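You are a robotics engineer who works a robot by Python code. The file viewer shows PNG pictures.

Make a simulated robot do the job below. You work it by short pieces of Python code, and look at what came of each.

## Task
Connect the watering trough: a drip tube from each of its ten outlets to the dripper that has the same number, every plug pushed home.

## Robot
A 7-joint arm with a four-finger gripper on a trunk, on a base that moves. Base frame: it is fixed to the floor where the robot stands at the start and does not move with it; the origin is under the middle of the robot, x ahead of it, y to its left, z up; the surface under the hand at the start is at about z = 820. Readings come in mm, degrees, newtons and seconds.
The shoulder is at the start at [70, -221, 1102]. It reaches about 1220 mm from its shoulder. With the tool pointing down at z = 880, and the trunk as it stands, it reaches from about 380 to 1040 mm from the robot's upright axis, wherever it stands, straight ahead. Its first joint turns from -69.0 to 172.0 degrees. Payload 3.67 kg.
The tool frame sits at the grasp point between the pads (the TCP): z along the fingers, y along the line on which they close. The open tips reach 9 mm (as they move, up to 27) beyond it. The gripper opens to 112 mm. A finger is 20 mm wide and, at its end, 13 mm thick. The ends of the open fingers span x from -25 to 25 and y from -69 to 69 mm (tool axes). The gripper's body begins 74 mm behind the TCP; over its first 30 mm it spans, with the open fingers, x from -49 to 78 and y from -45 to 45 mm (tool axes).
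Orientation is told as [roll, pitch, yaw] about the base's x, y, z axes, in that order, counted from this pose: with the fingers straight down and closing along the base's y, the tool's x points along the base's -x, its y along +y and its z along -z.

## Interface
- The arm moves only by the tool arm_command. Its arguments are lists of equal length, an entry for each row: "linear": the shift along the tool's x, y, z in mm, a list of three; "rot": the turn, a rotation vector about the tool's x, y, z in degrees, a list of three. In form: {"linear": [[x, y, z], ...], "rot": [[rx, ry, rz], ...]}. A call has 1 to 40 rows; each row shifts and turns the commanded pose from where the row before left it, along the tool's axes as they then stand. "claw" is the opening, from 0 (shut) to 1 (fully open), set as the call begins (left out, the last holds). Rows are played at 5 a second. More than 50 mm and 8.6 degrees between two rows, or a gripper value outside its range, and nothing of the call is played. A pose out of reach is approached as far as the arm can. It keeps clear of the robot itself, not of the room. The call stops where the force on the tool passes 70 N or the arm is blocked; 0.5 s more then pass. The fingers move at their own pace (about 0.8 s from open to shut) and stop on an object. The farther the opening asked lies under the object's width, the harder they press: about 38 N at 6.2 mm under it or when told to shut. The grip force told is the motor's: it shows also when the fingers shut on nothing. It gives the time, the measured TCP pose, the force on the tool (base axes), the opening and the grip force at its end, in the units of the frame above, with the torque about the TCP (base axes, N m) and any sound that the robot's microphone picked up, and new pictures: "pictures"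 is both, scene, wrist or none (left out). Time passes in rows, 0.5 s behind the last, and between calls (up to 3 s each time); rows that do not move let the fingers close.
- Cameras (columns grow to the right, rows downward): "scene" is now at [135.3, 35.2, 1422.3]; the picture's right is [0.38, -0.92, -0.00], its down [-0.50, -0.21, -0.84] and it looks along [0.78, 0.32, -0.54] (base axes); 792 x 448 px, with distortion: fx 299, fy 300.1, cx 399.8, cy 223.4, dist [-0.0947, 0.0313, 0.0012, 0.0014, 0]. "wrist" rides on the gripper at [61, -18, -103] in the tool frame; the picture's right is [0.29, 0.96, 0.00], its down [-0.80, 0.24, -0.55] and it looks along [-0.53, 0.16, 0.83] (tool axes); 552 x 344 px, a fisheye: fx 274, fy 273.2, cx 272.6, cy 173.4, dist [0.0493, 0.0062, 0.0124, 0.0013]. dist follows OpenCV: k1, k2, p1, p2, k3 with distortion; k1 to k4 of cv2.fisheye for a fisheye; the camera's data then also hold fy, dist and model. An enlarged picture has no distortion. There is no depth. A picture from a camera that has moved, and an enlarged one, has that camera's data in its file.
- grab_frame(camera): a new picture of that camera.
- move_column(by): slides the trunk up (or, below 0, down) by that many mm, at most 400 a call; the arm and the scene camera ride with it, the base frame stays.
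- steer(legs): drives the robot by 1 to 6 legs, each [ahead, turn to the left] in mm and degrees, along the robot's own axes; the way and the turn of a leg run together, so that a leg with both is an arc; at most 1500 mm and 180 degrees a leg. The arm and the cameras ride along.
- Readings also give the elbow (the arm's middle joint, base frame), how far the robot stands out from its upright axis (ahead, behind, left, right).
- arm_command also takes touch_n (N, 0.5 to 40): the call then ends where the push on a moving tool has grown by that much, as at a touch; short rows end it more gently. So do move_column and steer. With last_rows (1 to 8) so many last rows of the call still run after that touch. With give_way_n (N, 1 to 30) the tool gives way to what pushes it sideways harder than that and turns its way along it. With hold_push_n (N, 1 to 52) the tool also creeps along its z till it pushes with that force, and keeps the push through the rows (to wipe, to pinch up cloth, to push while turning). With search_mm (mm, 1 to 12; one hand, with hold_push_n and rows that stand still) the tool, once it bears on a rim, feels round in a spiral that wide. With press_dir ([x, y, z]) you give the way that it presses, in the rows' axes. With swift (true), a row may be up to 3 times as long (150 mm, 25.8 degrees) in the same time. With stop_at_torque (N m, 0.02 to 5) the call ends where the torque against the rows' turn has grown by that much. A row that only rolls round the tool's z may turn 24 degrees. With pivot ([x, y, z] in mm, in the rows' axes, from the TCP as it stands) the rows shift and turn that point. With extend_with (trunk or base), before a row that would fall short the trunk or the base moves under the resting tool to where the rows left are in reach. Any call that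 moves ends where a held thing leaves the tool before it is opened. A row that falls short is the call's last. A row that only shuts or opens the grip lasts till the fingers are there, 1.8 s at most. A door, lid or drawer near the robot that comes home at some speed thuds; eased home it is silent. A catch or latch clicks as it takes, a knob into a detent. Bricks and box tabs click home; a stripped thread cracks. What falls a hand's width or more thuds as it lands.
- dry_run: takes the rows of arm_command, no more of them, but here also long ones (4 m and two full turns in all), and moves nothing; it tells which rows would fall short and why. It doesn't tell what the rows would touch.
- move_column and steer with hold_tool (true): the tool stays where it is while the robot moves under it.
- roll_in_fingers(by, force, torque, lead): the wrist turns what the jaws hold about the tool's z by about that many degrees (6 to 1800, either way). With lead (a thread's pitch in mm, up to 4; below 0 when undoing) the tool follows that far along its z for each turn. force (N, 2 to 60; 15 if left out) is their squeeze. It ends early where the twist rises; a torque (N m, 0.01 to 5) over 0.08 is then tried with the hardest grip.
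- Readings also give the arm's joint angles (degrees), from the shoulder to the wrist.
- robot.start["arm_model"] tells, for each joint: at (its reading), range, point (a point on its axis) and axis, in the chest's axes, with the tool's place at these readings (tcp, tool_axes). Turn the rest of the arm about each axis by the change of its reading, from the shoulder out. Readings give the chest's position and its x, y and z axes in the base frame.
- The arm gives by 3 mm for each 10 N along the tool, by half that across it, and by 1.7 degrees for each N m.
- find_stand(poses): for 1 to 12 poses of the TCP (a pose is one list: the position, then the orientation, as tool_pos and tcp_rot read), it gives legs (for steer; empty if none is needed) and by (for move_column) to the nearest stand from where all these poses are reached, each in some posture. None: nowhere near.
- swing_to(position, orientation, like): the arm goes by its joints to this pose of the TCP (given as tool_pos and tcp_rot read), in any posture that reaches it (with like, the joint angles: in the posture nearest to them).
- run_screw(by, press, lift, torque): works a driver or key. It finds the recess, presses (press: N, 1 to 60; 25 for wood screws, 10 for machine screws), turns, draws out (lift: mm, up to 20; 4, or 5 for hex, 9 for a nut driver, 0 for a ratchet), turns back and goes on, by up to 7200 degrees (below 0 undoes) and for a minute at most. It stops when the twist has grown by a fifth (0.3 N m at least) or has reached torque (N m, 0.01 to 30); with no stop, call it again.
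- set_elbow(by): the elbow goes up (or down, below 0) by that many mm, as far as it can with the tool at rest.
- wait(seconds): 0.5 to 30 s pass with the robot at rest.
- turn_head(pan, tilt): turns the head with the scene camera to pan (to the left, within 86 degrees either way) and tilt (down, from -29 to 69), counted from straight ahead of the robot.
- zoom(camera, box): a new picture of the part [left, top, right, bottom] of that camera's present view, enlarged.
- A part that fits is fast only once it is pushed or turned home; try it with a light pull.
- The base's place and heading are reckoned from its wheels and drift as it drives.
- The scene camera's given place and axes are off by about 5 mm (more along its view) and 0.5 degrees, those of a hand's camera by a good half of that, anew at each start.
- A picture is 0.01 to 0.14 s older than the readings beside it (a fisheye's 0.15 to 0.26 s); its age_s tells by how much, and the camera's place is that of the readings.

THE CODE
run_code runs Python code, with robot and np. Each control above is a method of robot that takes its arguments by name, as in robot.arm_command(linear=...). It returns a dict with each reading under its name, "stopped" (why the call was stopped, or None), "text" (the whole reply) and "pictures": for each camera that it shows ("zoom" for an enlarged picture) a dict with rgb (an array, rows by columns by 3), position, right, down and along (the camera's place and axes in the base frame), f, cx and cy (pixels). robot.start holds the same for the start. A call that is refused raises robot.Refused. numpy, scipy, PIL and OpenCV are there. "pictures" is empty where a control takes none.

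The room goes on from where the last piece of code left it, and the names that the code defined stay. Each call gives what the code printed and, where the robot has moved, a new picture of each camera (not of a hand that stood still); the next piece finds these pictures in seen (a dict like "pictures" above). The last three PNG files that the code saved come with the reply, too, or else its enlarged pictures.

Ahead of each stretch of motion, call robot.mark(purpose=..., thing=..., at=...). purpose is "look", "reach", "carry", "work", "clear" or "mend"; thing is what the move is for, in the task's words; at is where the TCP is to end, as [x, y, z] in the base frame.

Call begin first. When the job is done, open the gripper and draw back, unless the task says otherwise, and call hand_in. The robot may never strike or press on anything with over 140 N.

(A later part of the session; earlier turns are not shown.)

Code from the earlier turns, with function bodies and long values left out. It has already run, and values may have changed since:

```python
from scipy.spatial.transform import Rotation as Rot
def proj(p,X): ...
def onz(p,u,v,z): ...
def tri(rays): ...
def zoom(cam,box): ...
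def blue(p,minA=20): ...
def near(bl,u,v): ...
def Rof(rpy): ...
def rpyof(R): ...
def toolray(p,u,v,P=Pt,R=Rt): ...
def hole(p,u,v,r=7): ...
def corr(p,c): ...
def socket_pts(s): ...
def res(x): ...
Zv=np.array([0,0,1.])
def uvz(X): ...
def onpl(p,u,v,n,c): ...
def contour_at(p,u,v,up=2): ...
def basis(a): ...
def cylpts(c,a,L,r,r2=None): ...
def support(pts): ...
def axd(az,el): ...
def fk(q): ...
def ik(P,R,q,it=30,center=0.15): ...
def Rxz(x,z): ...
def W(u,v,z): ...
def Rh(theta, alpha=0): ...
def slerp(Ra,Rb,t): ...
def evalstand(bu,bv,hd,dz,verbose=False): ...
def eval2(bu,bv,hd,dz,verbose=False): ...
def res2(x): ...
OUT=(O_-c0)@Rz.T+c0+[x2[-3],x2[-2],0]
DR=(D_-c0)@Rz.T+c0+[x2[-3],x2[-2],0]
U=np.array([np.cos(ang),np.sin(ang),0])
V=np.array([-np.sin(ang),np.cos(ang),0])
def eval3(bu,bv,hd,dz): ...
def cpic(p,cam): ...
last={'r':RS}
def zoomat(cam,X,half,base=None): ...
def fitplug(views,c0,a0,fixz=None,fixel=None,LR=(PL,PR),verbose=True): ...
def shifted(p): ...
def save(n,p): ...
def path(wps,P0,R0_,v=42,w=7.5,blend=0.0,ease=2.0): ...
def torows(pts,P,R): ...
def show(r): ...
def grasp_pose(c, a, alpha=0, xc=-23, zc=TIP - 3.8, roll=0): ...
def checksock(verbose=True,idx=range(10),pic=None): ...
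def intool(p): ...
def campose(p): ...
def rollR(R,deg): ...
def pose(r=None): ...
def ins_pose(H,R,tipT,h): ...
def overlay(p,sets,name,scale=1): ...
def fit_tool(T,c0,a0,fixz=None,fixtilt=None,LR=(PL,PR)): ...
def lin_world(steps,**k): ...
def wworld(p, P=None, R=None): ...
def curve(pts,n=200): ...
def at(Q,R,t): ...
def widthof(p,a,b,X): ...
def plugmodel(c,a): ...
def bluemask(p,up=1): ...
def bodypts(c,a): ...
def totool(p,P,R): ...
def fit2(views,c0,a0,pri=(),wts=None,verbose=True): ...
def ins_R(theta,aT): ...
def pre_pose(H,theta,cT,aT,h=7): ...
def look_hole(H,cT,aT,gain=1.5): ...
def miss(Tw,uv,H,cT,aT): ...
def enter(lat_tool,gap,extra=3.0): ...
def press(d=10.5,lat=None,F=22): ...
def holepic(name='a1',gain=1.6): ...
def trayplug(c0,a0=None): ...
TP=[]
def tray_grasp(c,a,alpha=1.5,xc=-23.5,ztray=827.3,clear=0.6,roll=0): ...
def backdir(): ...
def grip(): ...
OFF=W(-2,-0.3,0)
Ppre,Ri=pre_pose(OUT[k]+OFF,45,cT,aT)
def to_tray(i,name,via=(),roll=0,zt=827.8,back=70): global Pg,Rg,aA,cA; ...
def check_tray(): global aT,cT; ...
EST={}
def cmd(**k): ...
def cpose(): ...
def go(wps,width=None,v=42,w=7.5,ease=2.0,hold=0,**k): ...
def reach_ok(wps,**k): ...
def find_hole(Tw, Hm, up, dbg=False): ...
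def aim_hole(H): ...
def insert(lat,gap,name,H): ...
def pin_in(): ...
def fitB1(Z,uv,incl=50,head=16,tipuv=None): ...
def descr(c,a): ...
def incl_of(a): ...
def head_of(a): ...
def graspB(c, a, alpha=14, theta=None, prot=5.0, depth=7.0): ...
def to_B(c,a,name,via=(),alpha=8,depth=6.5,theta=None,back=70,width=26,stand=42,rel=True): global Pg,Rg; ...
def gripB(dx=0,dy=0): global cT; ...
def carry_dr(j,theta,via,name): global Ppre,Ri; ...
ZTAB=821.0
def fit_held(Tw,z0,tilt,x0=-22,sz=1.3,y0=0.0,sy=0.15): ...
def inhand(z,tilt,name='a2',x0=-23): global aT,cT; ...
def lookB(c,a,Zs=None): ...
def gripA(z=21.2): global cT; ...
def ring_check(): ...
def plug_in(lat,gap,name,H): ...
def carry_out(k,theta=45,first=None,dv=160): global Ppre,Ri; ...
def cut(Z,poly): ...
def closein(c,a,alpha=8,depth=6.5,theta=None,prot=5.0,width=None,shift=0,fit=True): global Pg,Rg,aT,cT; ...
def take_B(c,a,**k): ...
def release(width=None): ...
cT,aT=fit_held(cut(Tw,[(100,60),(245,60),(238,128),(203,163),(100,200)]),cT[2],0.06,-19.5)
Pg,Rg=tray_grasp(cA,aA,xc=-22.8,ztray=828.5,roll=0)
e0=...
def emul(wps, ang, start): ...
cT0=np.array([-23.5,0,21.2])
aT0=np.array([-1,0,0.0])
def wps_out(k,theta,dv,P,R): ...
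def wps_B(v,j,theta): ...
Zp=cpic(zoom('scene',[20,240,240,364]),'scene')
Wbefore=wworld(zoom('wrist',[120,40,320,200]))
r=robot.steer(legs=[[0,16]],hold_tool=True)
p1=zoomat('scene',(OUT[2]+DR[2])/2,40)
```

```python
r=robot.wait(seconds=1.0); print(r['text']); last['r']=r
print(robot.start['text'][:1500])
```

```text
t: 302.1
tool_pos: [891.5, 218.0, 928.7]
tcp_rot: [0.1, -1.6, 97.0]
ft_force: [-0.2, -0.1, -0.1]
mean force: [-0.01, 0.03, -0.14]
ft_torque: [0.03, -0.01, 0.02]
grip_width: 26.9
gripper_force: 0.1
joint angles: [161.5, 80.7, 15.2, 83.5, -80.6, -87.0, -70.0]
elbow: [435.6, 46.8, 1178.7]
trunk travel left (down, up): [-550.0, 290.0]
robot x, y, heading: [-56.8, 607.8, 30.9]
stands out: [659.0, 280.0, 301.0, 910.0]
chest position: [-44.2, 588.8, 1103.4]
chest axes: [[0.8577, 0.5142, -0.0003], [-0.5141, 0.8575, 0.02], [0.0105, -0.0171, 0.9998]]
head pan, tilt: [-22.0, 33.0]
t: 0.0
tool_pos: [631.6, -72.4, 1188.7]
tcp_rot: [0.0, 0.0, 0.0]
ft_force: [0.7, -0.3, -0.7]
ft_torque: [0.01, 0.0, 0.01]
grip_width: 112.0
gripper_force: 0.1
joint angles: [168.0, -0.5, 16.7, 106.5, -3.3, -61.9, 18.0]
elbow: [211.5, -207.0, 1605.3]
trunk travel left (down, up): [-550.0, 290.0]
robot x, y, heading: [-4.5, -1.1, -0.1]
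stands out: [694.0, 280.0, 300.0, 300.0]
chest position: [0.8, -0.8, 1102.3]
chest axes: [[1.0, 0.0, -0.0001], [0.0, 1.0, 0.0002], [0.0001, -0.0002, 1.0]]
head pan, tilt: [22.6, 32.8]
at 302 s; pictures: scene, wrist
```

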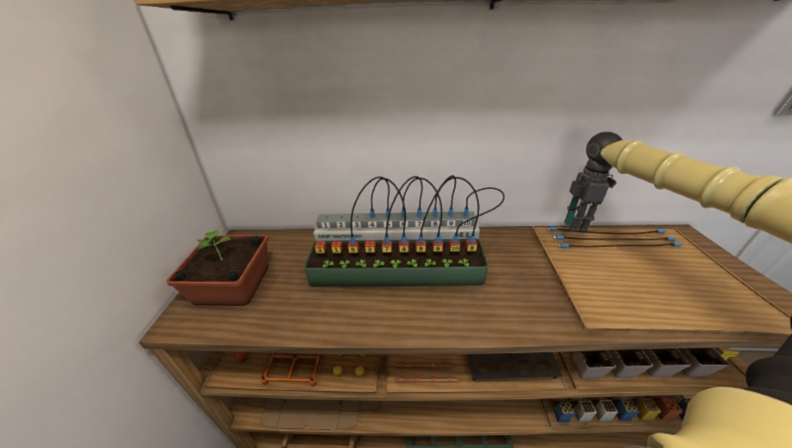

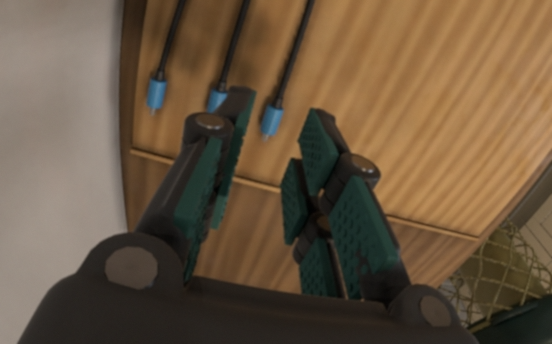

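```python
p1=zoomat('scene',(OUT[2]+DR[2])/2,40); save('a1',p1['rgb'])
e=[]; XS=[OUT[0],OUT[1],OUT[2],DR[0],DR[1],DR[3]]
for X in XS:
    uv=proj(p1,X)[0]+[6,-3]; hh=hole(p1,*uv,9); e.append(uvz(onz(p1,*hh,X[2])-X)[:2]); print(hh)
e1=np.array(e); print(e1, e1-e0)
Wafter=wworld(zoom('wrist',[120,40,320,200]))
res={}
for nm,Wp in (('before',Wbefore),('after',Wafter)):
    for i in (6,8):
        c0,a0=TP[i]
        c,a=fit2([Wp],c0,a0,pri=[lambda c,a:(c[2]-834.9)/0.05,lambda c,a:a[2]/0.005],wts=[0.01],verbose=False)
        res[nm,i]=(c,a); print(nm,i,uvz(c),uvz(a))
for i in (6,7,8): trayplug(*TP[i])
```

```text
[246.05 153.65]
[331.09 152.35]
[416.29 151.24]
[208.01 300.03]
[300.73 298.65]
[486.94 296.38]
[[ 3.55 -1.96]
 [ 3.47 -2.13]
 [ 3.2  -2.31]
 [ 1.37 -2.33]
 [ 1.4  -2.35]
 [ 1.06 -2.49]] [[ 0.44 -2.92]
 [ 0.29 -2.91]
 [ 0.16 -2.9 ]
 [ 0.49 -2.6 ]
 [ 0.35 -2.59]
 [ 0.09 -2.59]]
before 6 [911.1   98.89 834.9 ] [0.03 1.   0.  ]
before 8 [1003.14   98.1   834.9 ] [0.1  0.99 0.  ]
after 6 [908.96  95.23 834.9 ] [0.03 1.   0.  ]
after 8 [1000.72   94.17  834.9 ] [0.11 0.99 0.  ]
tray plug [907.43  95.08 835.8 ] az 87.6
tray plug [950.76  92.97 835.8 ] az 86.8
tray plug [999.5   94.24 835.8 ] az 82.9
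at 302 s; pictures: a1.png
```

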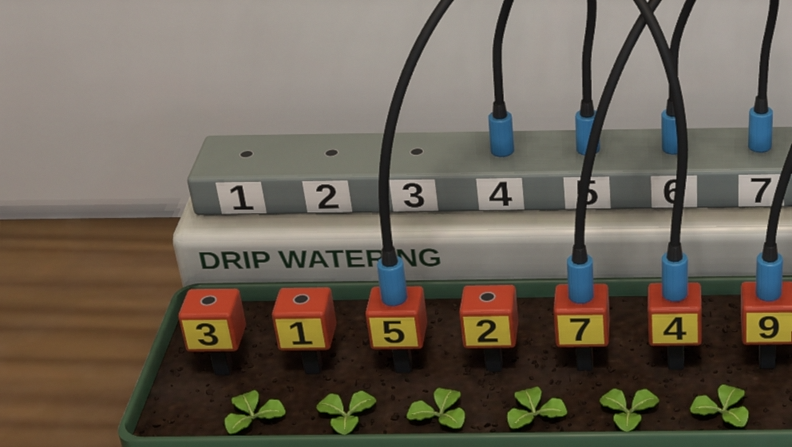

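```python
B=np.array([-56.8,607.8,0]); Q=Rot.from_euler('z',-0.0033).as_matrix(); sh=W(-0.25,0,0)
OUT=(OUT-B)@Q.T+B+sh; DR=(DR-B)@Q.T+B+sh
for i in (6,7,8): TP[i]=(Q@(TP[i][0]-B)+B+sh,Q@TP[i][1])
print(uvz(OUT[:3]),uvz(DR[:4]),[uvz(TP[i][0]) for i in (6,7,8)])
cA,aA=res['after',6]; cA=cA.copy(); cA[2]=835.8
cA=(cA+TP[6][0])/2; TP[6]=(cA,aA)
Pg,Rg=tray_grasp(cA,aA,xc=-22.8,ztray=828.5,roll=0)
wps=[(Pg-Rg[:,2]*40,Rg,20),(Pg,Rg,14)]
if reach_ok(wps):
    robot.mark(purpose='reach',thing='drip tube for outlet 3',at=[float(a) for a in Pg])
    r=go(wps,ease=2); print('aim',uvz(Pg)); print([l for l in r['text'].split('\n') if 'chest' in l])
    Tw=check_tray()
```

```text
[[923.55 833.47 943.  ]
 [923.4  787.33 943.  ]
 [923.25 741.19 943.  ]] [[820.7  833.75 924.2 ]
 [820.55 787.61 924.2 ]
 [820.4  741.47 924.2 ]
 [820.25 695.33 924.2 ]] [array([906.9 ,  95.15, 835.8 ]), array([950.25,  93.07, 835.8 ]), array([999.06,  94.26, 835.8 ])]
t 303.9 uvz [908.22  71.19 857.45] rpy [-0.1, -1.5, 96.8] F [-0.06 -0.4  -0.3 ] T [0.0, -0.02, 0.03] w 26.9 0.1 q [150.  86.  24.  85. -86. -84. -70.] stop None
    ["joints allow a turn about the tool's z of: [240.0, -100.0]"]
aim [907.23  71.83 856.45]
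['chest position: [-43.4, 585.7, 1107.2]', 'chest axes: [[0.8577, 0.5142, -0.0001], [-0.514, 0.8575, 0.0223], [0.0116, -0.0191, 0.9998]]']
fit [-24.92   0.52  23.24] [-1.   -0.01  0.03] shifts [-0.    0.    0.04] cost 7.6
expected [-23.39   1.17  23.25]
at 304 s; pictures: scene, wrist, a2.png
```

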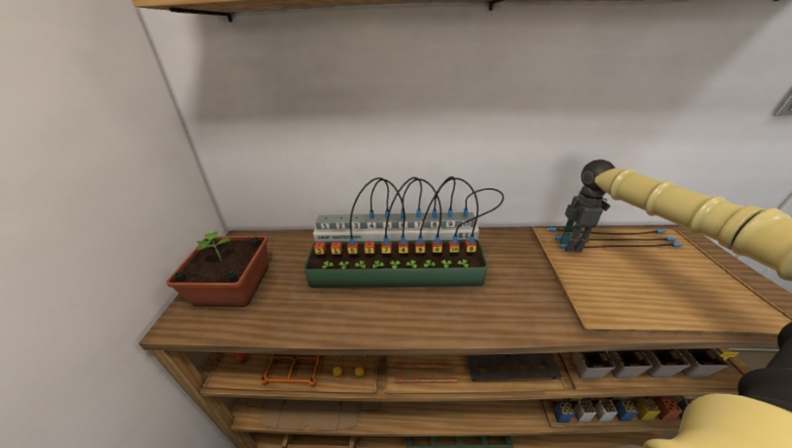

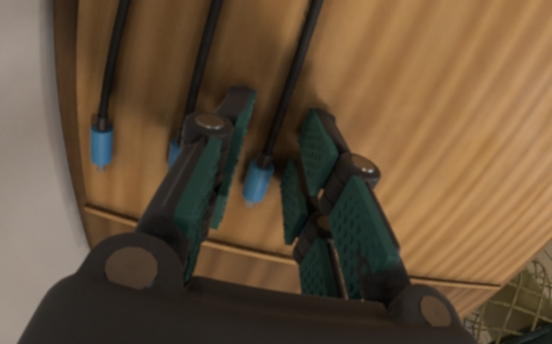

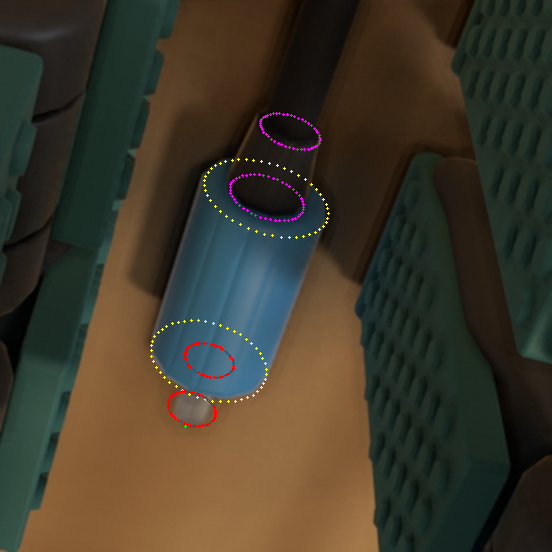

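```python
Tw=gripA(21.8)
```

```text
t 305.5 uvz [907.18  72.22 856.86] rpy [-0.2, -1.5, 96.8] F [ 0.67 -0.91  1.9 ] T [-0.01, -0.06, 0.03] w 12.7 32.0 q [151.  86.  24.  85. -86. -84. -70.] stop None
    ['mean force: [0.07, -0.09, 0.27]', "joints allow a turn about the tool's z of: [240.0, -100.0]"]
free y 0.07 dz -0.3 [-23.17   0.03  21.49] cost 4.5
at 305 s; pictures: scene, wrist, a2.png
```

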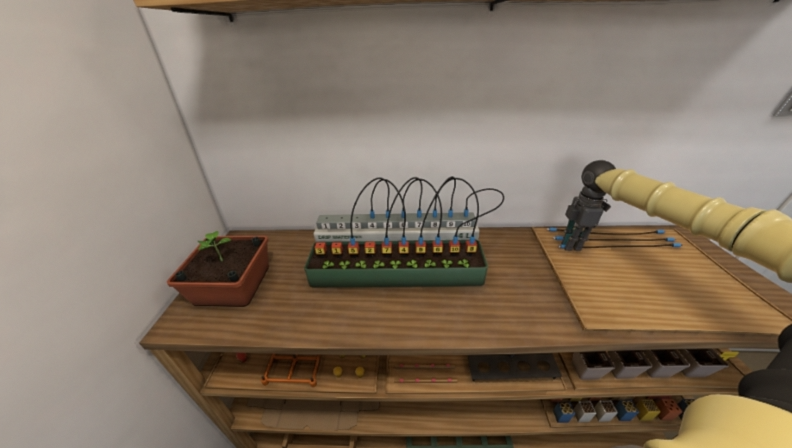

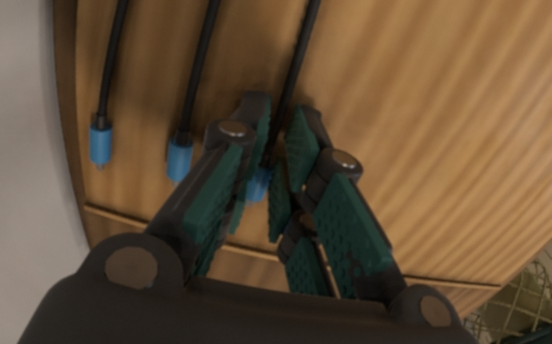

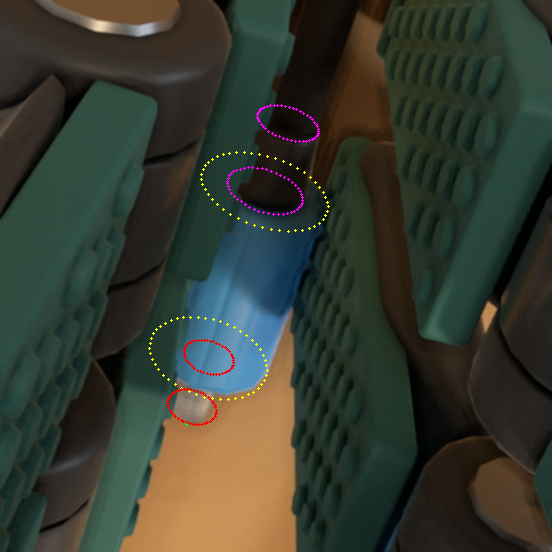

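```python
def carry_out2(k,theta,dv,u1=765,th_mid=40):
    global Ppre,Ri
    P,R=cpose(); vk=OUT[k]@V; Rc=rollR(Rh(35,-5),60)
    Ppre,Ri=pre_pose(OUT[k]+OFF+W(-0.5,0.3,0),theta,cT,aT); tn=np.tan(np.radians(theta))
    wps=[(P+Zv*35,R,22),(W(u1,250,1110),slerp(R,Rc,0.42),46),(W(705,460,1190),slerp(R,Rc,0.8),46),(W(695,vk+dv-170,1190),slerp(R,Rc,0.97),46),(W(692,vk+dv-70,1185),Rc,44),(W(692,vk+dv,1150),Rc,26),
       (W(705,vk+dv-8,1090),rollR(Rh(min(36,theta),-4),55),28),(W(775,vk+105*min(1,tn+0.15),1030),rollR(Rh(min(th_mid,theta),-2),38),32),(W(850,vk+55*tn,1006),rollR(Ri,14),30),(Ppre+Zv*4,Ri,24),(Ppre,Ri,9)]
    pts=path(wps,P,R,42,8,ease=2.5); print(len(pts),'rows')
    if not reach_ok(wps,ease=2.5,w=8): return None
    if len(pts)>40:
        lin,rot=torows(pts[1::2]+[pts[-1]],P,R); t=robot.dry_run(linear=lin,rot=rot)['text']; print(t[:200])
        if 'every row is in reach' not in t: return None
    robot.mark(purpose='carry',thing='drip tube for outlet %d'%(k+1),at=[float(a) for a in Ppre])
    r=go(wps,ease=2.5,w=8); print('aim',uvz(Ppre)); print([l for l in r['text'].split('\n') if 'chest' in l])
    return aim_hole(OUT[k]+OFF)
m=carry_out2(2,41,118); print(m)
```

```text
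38 rows
t 314.4 uvz [900.44 757.36 990.67] rpy [4.1, 88.8, 152.2] F [ 0.76 -0.32 -0.9 ] T [0.0, 0.02, 0.03] w 12.7 32.2 q [ 126.   -8.   18.   95. -103.  -92.  -33.] stop None
    ["joints allow a turn about the tool's z of: [210.0, -140.0]"]
aim [904.98 754.93 994.7 ]
['chest position: [-56.0, 607.6, 1101.0]', 'chest axes: [[0.8577, 0.5142, -0.0003], [-0.5142, 0.8577, 0.0002], [0.0003, 0.0, 1.0]]']
hole px [228.45 355.2 ] score 0.05
hole [-47.1    2.49  29.66] gap 3.1 miss by picture [0.14 2.46 7.56] by model [ 0.11 -1.29  5.35]
(array([0.14, 2.46, 7.56]), array([ 0.11, -1.29,  5.35]), np.float64(3.0831265069614213))
at 314 s; pictures: scene, wrist, a1.png
```

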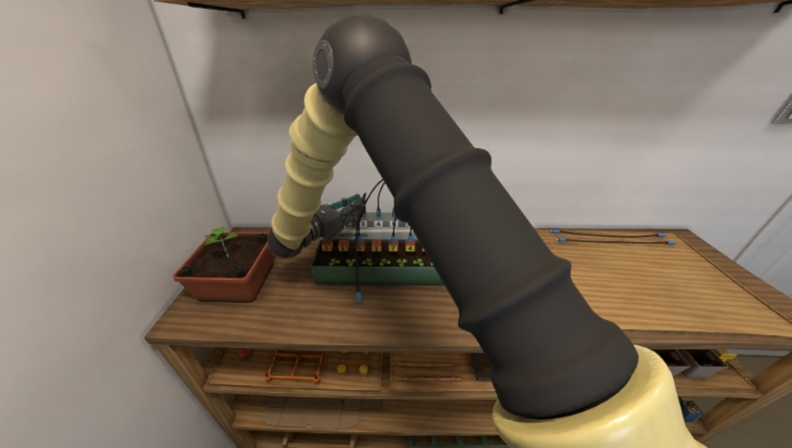

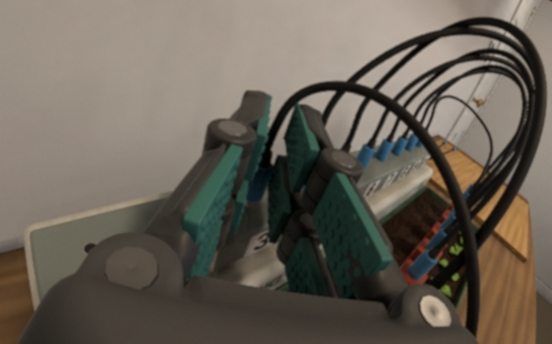

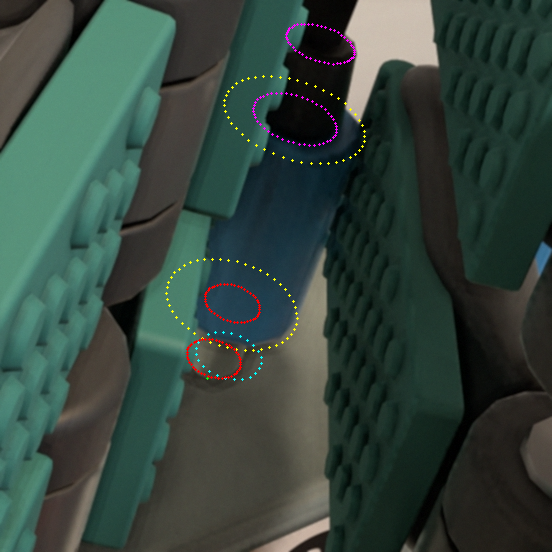

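```python
P,R=pose(); d=Ppre-P; print(uvz(d)); d[2]=min(d[2],2.5)
r=lin_world([d*0.6,d*0.4,d*0])
m=aim_hole(OUT[2]+OFF)
```

```text
[ 4.54 -2.42  4.02]
t 315.2 uvz [905.   754.83 993.15] rpy [3.8, 88.9, 152.0] F [-1.09  0.17 -0.4 ] T [0.0, -0.01, -0.02] w 12.7 32.7 q [ 127.   -8.   18.   95. -103.  -92.  -33.] stop None
    ["joints allow a turn about the tool's z of: [210.0, -140.0]"]
hole px [189.62 391.22] score 0.23
hole [-49.66  -0.69  25.76] gap 5.6 miss by picture [ 0.07 -0.72  3.61] by model [ 0.   -0.2   0.22]
at 315 s; pictures: scene, wrist, a1.png
```

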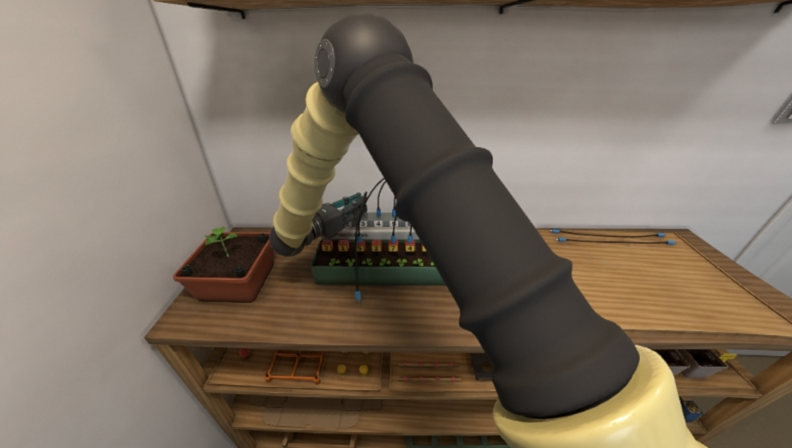

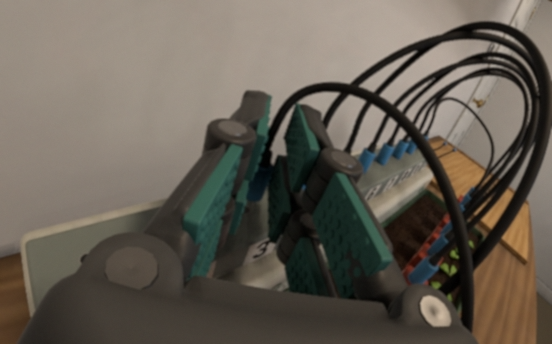

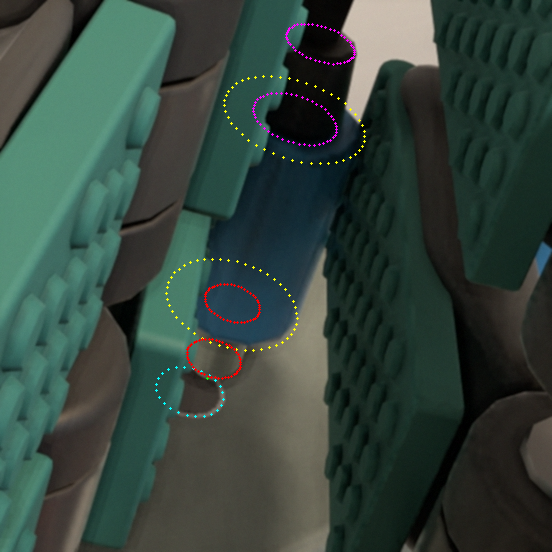

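```python
r=plug_in([0,-1.0,1.9],5.6,'outlet 3',OUT[2])
```

```text
t 316.6 uvz [905.99 754.24 987.16] rpy [1.7, 89.1, 149.9] F [-1.93  1.22  5.2 ] T [-0.06, -0.07, -0.03] w 12.7 31.9 q [ 126.   -8.   18.   95. -104.  -92.  -33.] stop None
    ["joints allow a turn about the tool's z of: [210.0, -140.0]"]
  went [ 0.99 -0.59 -5.98] of 8.6
t 318.7 uvz [904.81 754.4  978.87] rpy [-12.1, 89.5, 136.0] F [-2.22  0.05 13.2 ] T [-0.13, -0.21, -0.03] w 12.7 31.4 q [ 125.   -8.   18.   94. -104.  -92.  -32.] stop None
    ["joints allow a turn about the tool's z of: [210.0, -140.0]", 'heard: snap']
  went [-1.18  0.16 -8.29]
at 319 s; pictures: scene, wrist, a1.png, a2.png
```

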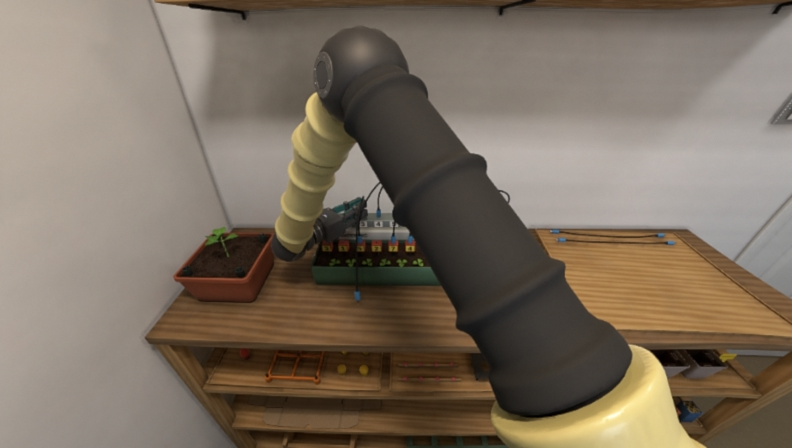

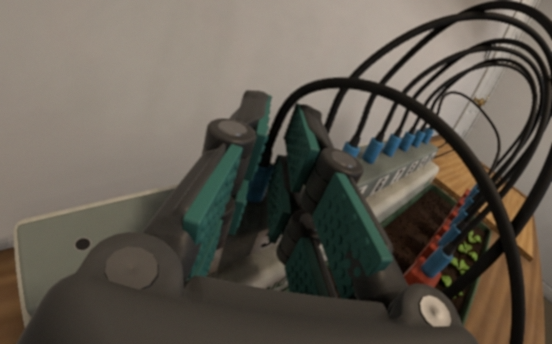

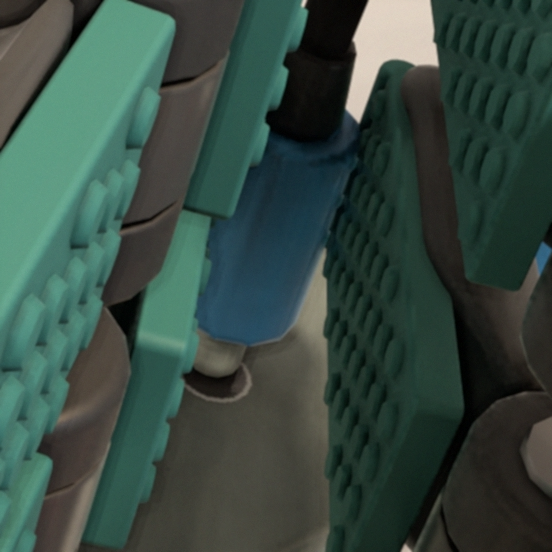

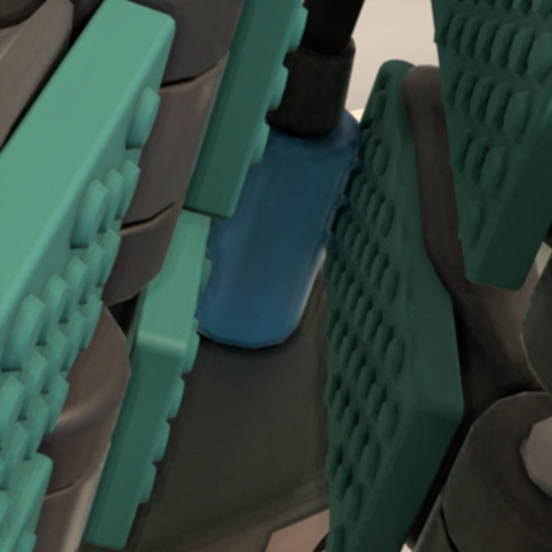

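```python
for i in (7,8): c,a,_=trayplug(*TP[i])
vk=OUT[2]@V
Tw=to_tray(7,'drip tube for outlet 2',via=[(W(715,vk+55,1035),0.2),(W(705,350,1000),0.65)],zt=828.5,back=70,roll=0)
```

```text
tray plug [950.76  92.81 835.8 ] az 86.7
tray plug [999.53  94.03 835.8 ] az 83.0
t 320.1 uvz [904.88 754.75 979.02] rpy [5.9, 89.8, 153.9] F [-0.59 -0.51 -0.2 ] T [-0.02, -0.03, 0.02] w 25.6 0.1 q [ 125.   -8.   18.   94. -104.  -93.  -32.] stop None
    ['mean force: [-0.33, -0.38, 0.33]', "joints allow a turn about the tool's z of: [210.0, -140.0]"]
t 327.5 uvz [951.69  68.56 856.27] rpy [-0.2, -1.3, 95.9] F [1.49 1.08 2.2 ] T [0.0, -0.01, 0.02] w 25.6 0.1 q [138.  79.  31.  77. -80. -79. -72.] stop None
    ["joints allow a turn about the tool's z of: [250.0, -90.0]"]
aim [948.95  69.74 856.45]
fit [-25.94  -0.21  22.09] [-1.   -0.    0.02] shifts [-0.    0.   -0.11] cost 7.5
expected [-23.89   2.79  22.03]
at 328 s; pictures: scene, wrist, a2.png
```

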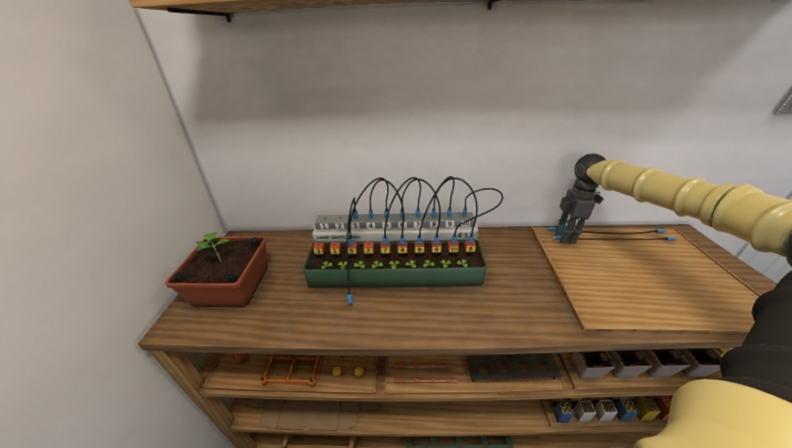

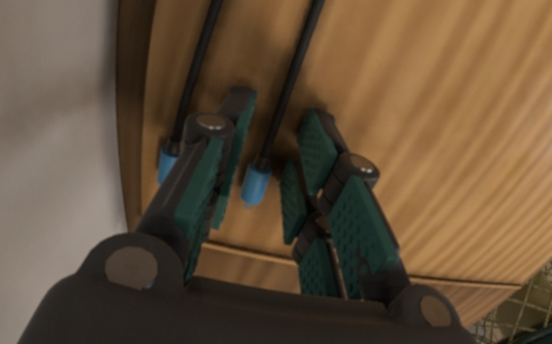

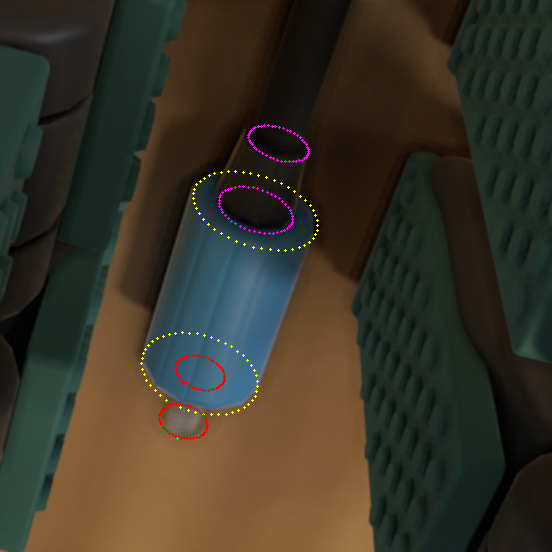

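```python
Tw=gripA(21.4)
Zs3=cpic(zoom('scene',[270,170,440,315]),'scene'); save('a1',Zs3['rgb'])
Zp=cpic(zoom('scene',[150,220,310,315]),'scene'); save('a3',Zp['rgb'])
```

```text
t 328.8 uvz [948.86  70.35 854.75] rpy [-0.2, -1.8, 95.8] F [0.97 0.35 1.7 ] T [0.02, -0.05, -0.05] w 12.8 30.4 q [137.  79.  31.  77. -79. -79. -72.] stop None
    ['mean force: [-0.22, 0.23, 0.76]', "joints allow a turn about the tool's z of: [250.0, -90.0]"]
free y 0.08 dz -0.3 [-23.39   0.03  21.05] cost 0.5
at 329 s; pictures: scene, wrist, a2.png, a1.png, a3.png
```

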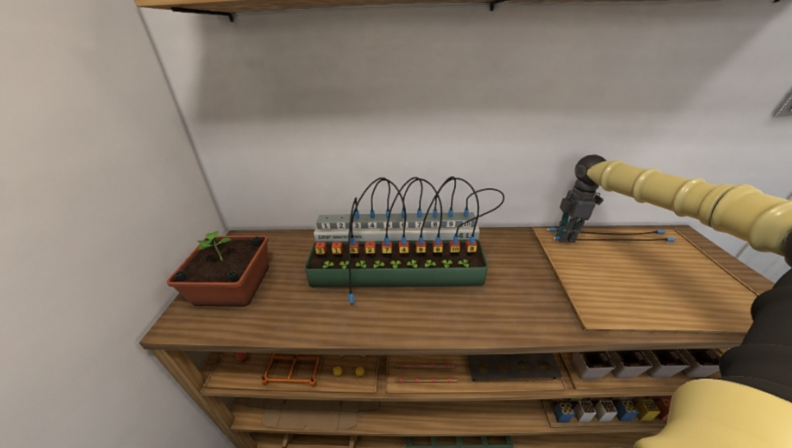

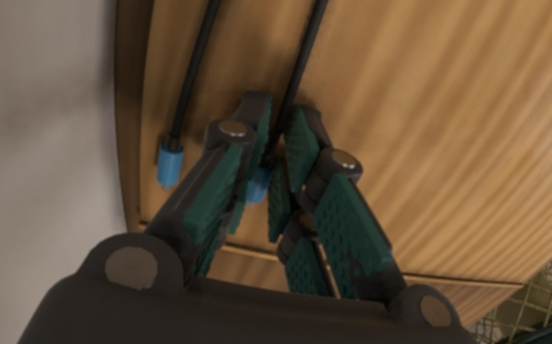

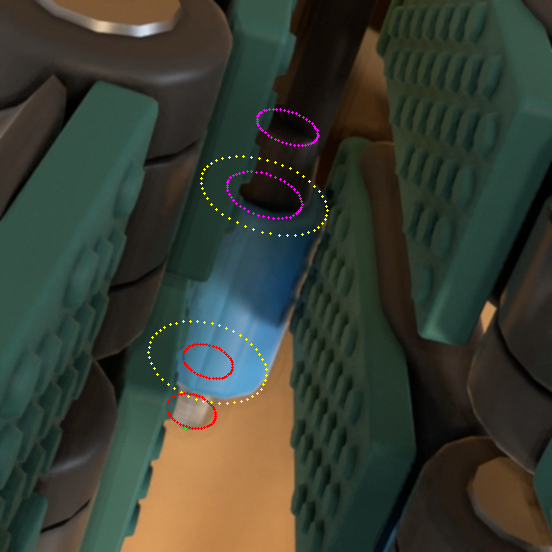

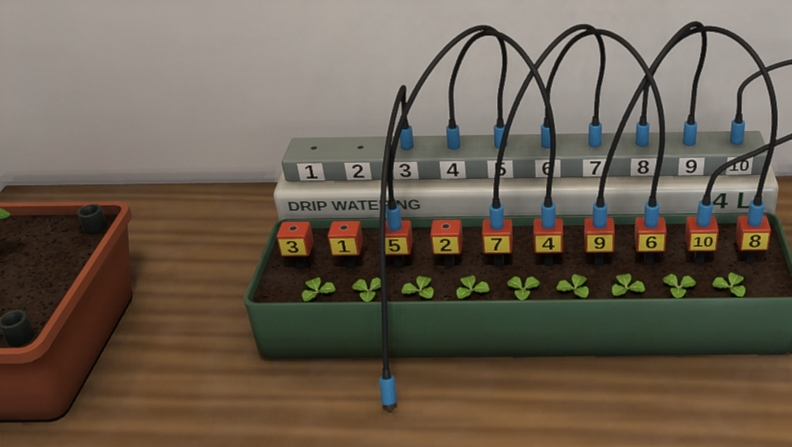

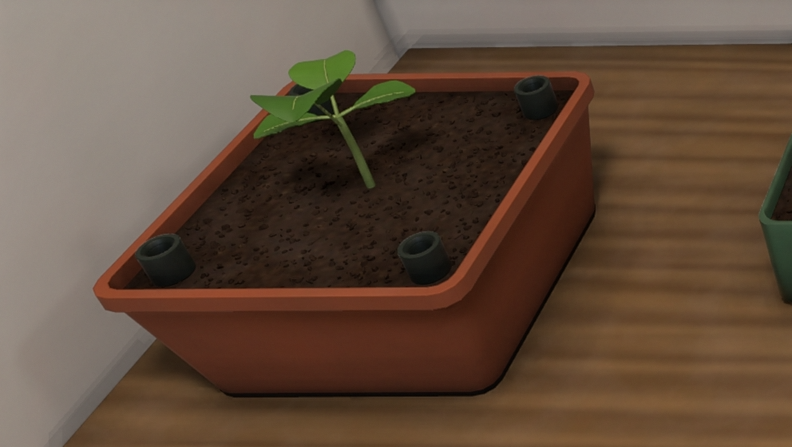

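```python
b=[uvz(onz(Zp,*q,ZTAB)) for q in [(215,396),(492,395),(602,205)]]; print(b, 'centre',(b[0]+b[2])/2)
for z in (890,900,910,920,930):
    t=[uvz(onz(Zp,*q,z)) for q in [(86,295),(455,294),(596,71)]]; print(z,[x[:2].round() for x in t],((t[0]+t[2])/2).round())
for z in (895,905,915,925): print('stem foot',z,uvz(onz(Zp,370,187,z)),'cup',uvz(onz(Zp,421,243,z+10)))
for z in (940,960,980,1000): print('stem top',z,uvz(onz(Zp,335,115,z)),'leaf tip',uvz(onz(Zp,415,91,z)))
Zb=cpic(zoom('scene',[320,280,380,314]),'scene'); save('a1',Zb['rgb'])
```

```text
[array([ 691.85, 1183.79,  821.  ]), array([ 690.49, 1019.62,  821.  ]), array([ 853.94, 1016.94,  821.  ])] centre [ 772.89 1100.37  821.  ]
890 [array([ 706., 1236.]), array([ 703., 1024.]), array([ 915., 1025.])] [ 810. 1131.  890.]
900 [array([ 696., 1224.]), array([ 694., 1016.]), array([ 901., 1017.])] [ 798. 1121.  900.]
910 [array([ 686., 1212.]), array([ 684., 1008.]), array([ 887., 1009.])] [ 787. 1111.  910.]
920 [array([ 676., 1200.]), array([ 674., 1000.]), array([ 873., 1001.])] [ 775. 1101.  920.]
930 [array([ 666., 1188.]), array([664., 992.]), array([859., 993.])] [ 763. 1091.  930.]
stem foot 895 [ 789.85 1116.13  895.  ] cup [ 729.01 1050.93  905.  ]
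stem foot 905 [ 778.22 1106.28  905.  ] cup [ 718.33 1042.15  915.  ]
stem foot 915 [ 766.59 1096.44  915.  ] cup [ 707.65 1033.37  925.  ]
stem foot 925 [ 754.96 1086.59  925.  ] cup [ 696.98 1024.59  935.  ]
stem top 940 [ 804.13 1128.28  940.  ] leaf tip [ 827.22 1090.9   940.  ]
stem top 960 [ 778.11 1106.25  960.  ] leaf tip [ 800.25 1070.42  960.  ]
stem top 980 [ 752.1  1084.21  980.  ] leaf tip [ 773.27 1049.93  980.  ]
stem top 1000 [ 726.08 1062.18 1000.  ] leaf tip [ 746.3  1029.44 1000.  ]
at 329 s; pictures: a1.png
```

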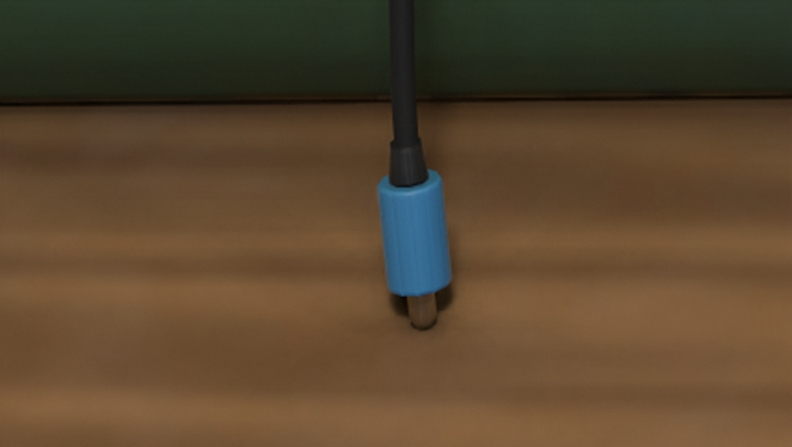

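```python
cB3,aB3=fitB1(Zb,(415,235),incl=57,head=0); overlay(Zb,plugmodel(cB3,aB3),'a2')
m=carry_out2(1,38,136,u1=790); print(m)
```

```text
plug [704.48 740.37 840.01] incl 62.6 head -7.4 tip z 821.0
40 rows
t 338.2 uvz [904.4  801.1  993.74] rpy [-3.4, 88.5, 147.7] F [ 0.47 -0.88  0.1 ] T [-0.01, -0.02, -0.03] w 12.8 30.6 q [ 125.   -9.   21.   92. -105.  -93.  -36.] stop None
    ["joints allow a turn about the tool's z of: [220.0, -130.0]"]
aim [904.76 799.98 994.87]
['chest position: [-55.8, 607.3, 1102.0]', 'chest axes: [[0.8577, 0.5142, -0.0002], [-0.5142, 0.8577, 0.0001], [0.0003, 0.0, 1.0]]']
hole px [198.1  396.37] score 0.24
hole [-50.08   0.31  25.76] gap 5.8 miss by picture [0.11 0.27 4.09] by model [0.05 0.69 1.71]
(array([0.11, 0.27, 4.09]), array([0.05, 0.69, 1.71]), np.float64(5.810886162309862))
at 338 s; pictures: scene, wrist, a2.png, a1.png
```

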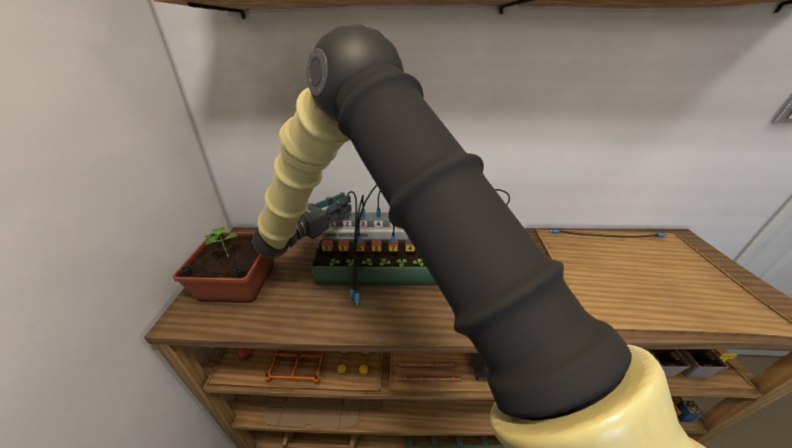

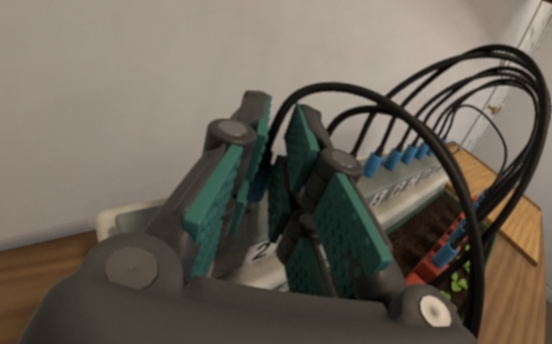

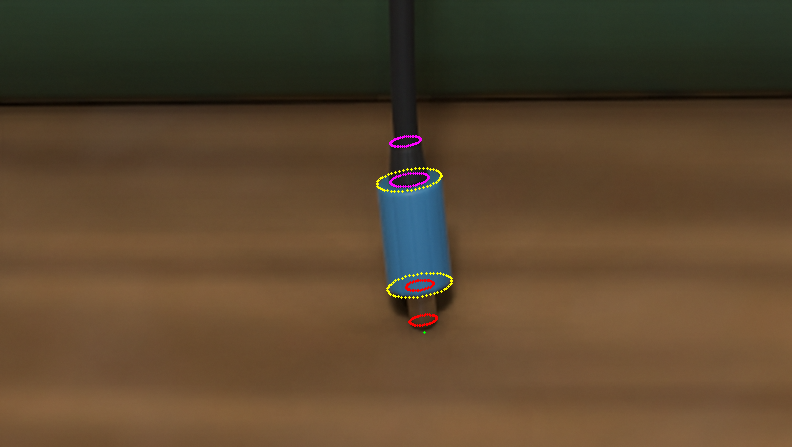

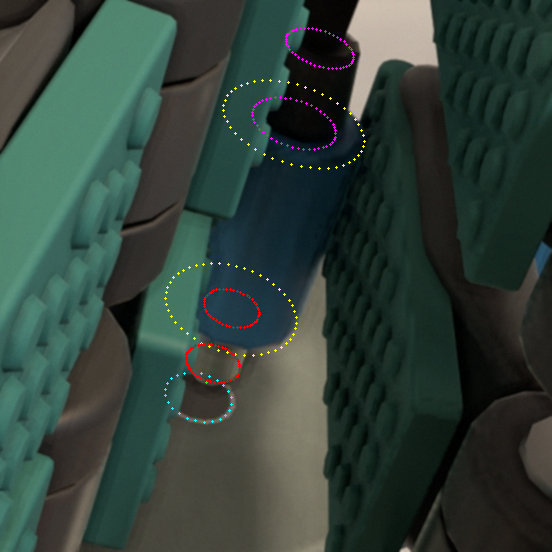

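```python
r=plug_in([0,0.0,1.9],5.8,'outlet 2',OUT[1])
```

```text
t 339.6 uvz [906.23 799.11 985.9 ] rpy [-2.6, 88.6, 148.5] F [-1.1  -0.54  2.2 ] T [0.01, -0.01, 0.0] w 12.8 31.0 q [ 125.   -9.   21.   92. -105.  -93.  -35.] stop None
    ["joints allow a turn about the tool's z of: [220.0, -130.0]"]
  went [ 1.83 -1.99 -7.84] of 8.8
t 341.6 uvz [904.87 799.45 977.93] rpy [-2.2, 89.0, 148.7] F [-0.65 -2.83  9.1 ] T [-0.2, -0.14, -0.04] w 12.8 30.5 q [ 124.   -9.   20.   91. -105.  -93.  -34.] stop None
    ["joints allow a turn about the tool's z of: [210.0, -140.0]", 'heard: snap']
  went [-1.36  0.34 -7.97]
at 342 s; pictures: scene, wrist, a1.png, a2.png
```

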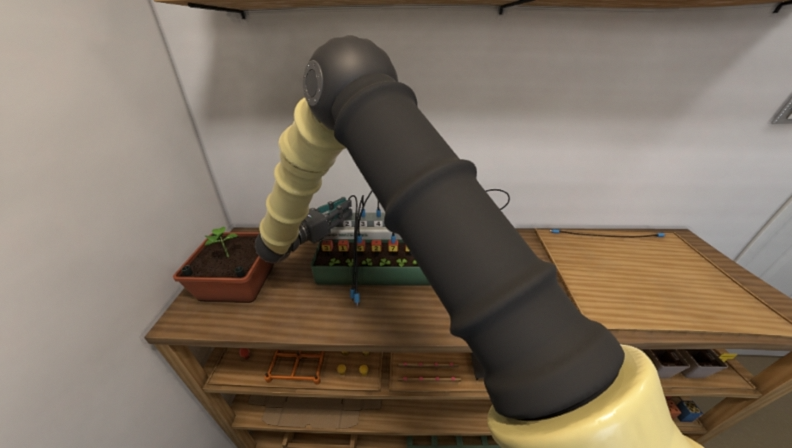

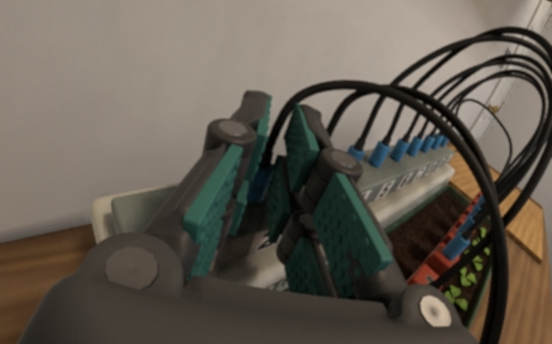

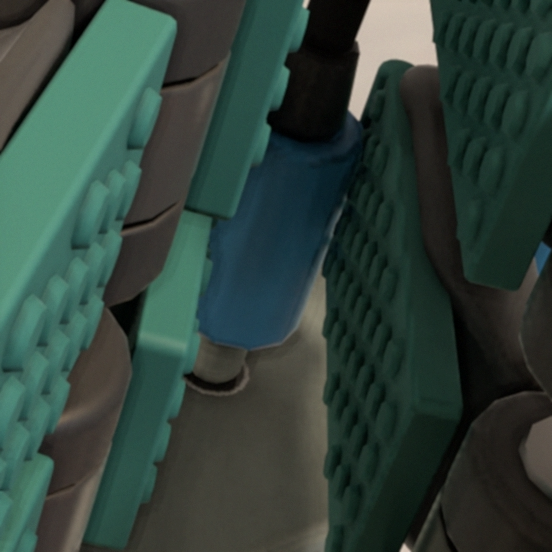

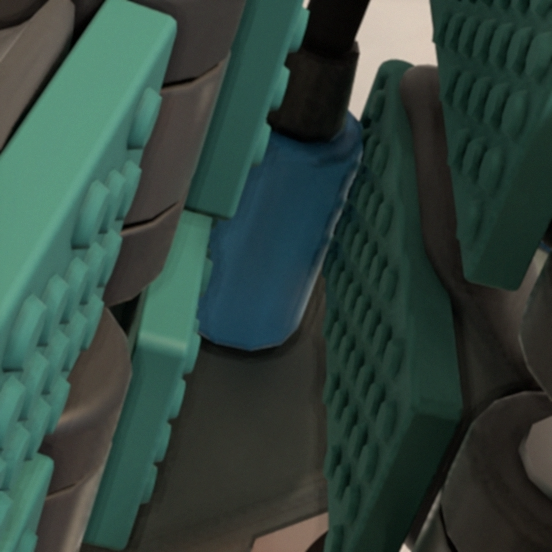

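```python
Zb=cpic(zoom('scene',[326,280,386,314]),'scene'); save('a1',Zb['rgb'])
Zc=cpic(zoom('scene',[300,185,420,253]),'scene'); save('a2',np.clip(Zc['rgb']*1.3,0,255))
Zd=cpic(zoom('scene',[300,240,420,308]),'scene'); save('a3',np.clip(Zd['rgb']*1.5,0,255))
```

```text
at 342 s; pictures: a1.png, a2.png, a3.png
```

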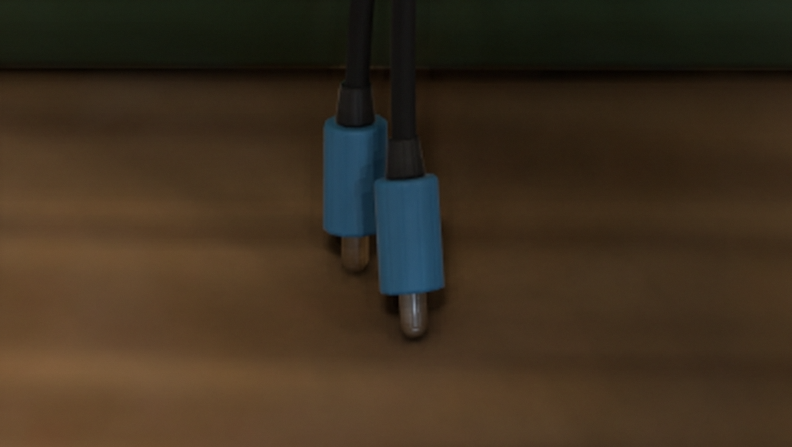

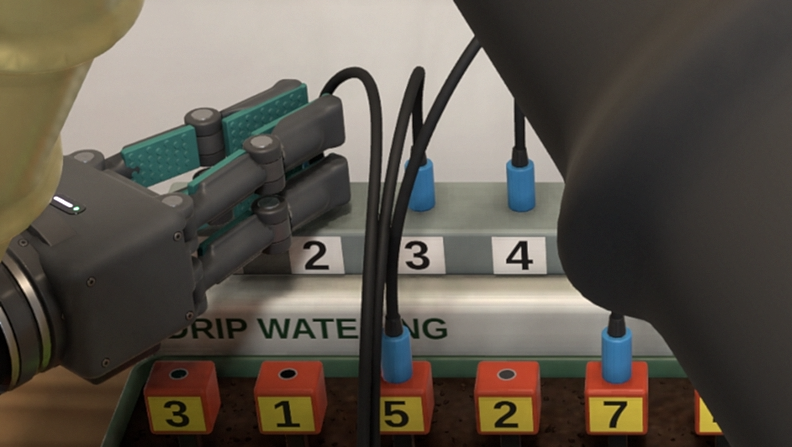

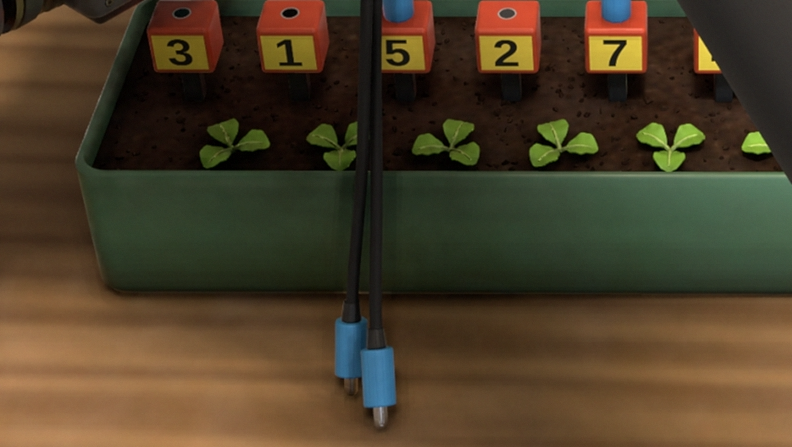

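```python
Z3=cut(Zb,[(300,100),(392,100),(388,176),(375,180),(377,240),(300,240)])
cB,aB=fitB1(Z3,(410,235),incl=60,head=-5); overlay(Z3,plugmodel(cB,aB),'a1')
print('before',uvz(cB3),uvz(aB3))
Z2=cut(Zb,[(388,176),(374,180),(376,300),(460,300),(460,170)])
cC,aC=fitB1(Z2,(350,175),incl=62,head=5); overlay(Z2,plugmodel(cC,aC),'a2')
for th in (0,8,14):
    P_,R_=graspB(cB3,aB3,alpha=2,depth=6,theta=th); print(th,'plug 2 in tool',R_.T@(cC-P_),R_.T@aC)
```

```text
plug [700.1  741.63 834.46] incl 35.8 head -7.6 tip z 821.0
before [704.48 740.37 840.01] [-0.46 -0.06 -0.89]
plug [710.93 753.79 840.13] incl 63.4 head 7.9 tip z 821.0
grasp [696.58 741.55 866.41] pitch 29 in tool [-19.21   0.    19.79] lowest 830.2 max u 732.8 at z 877.0
0 plug 2 in tool [-15.17 -13.21  25.33] [-0.99 -0.12  0.05]
grasp [696.65 743.93 866.22] pitch 29 in tool [-19.21  -0.    19.79] lowest 828.8 max u 734.2 at z 872.0
8 plug 2 in tool [-15.23 -13.81  23.64] [-0.99 -0.12  0.04]
grasp [696.87 745.72 865.98] pitch 28 in tool [-19.21  -0.    19.79] lowest 827.8 max u 736.3 at z 871.0
14 plug 2 in tool [-15.27 -14.13  22.32] [-0.99 -0.12  0.02]
at 342 s; pictures: a1.png, a2.png
```

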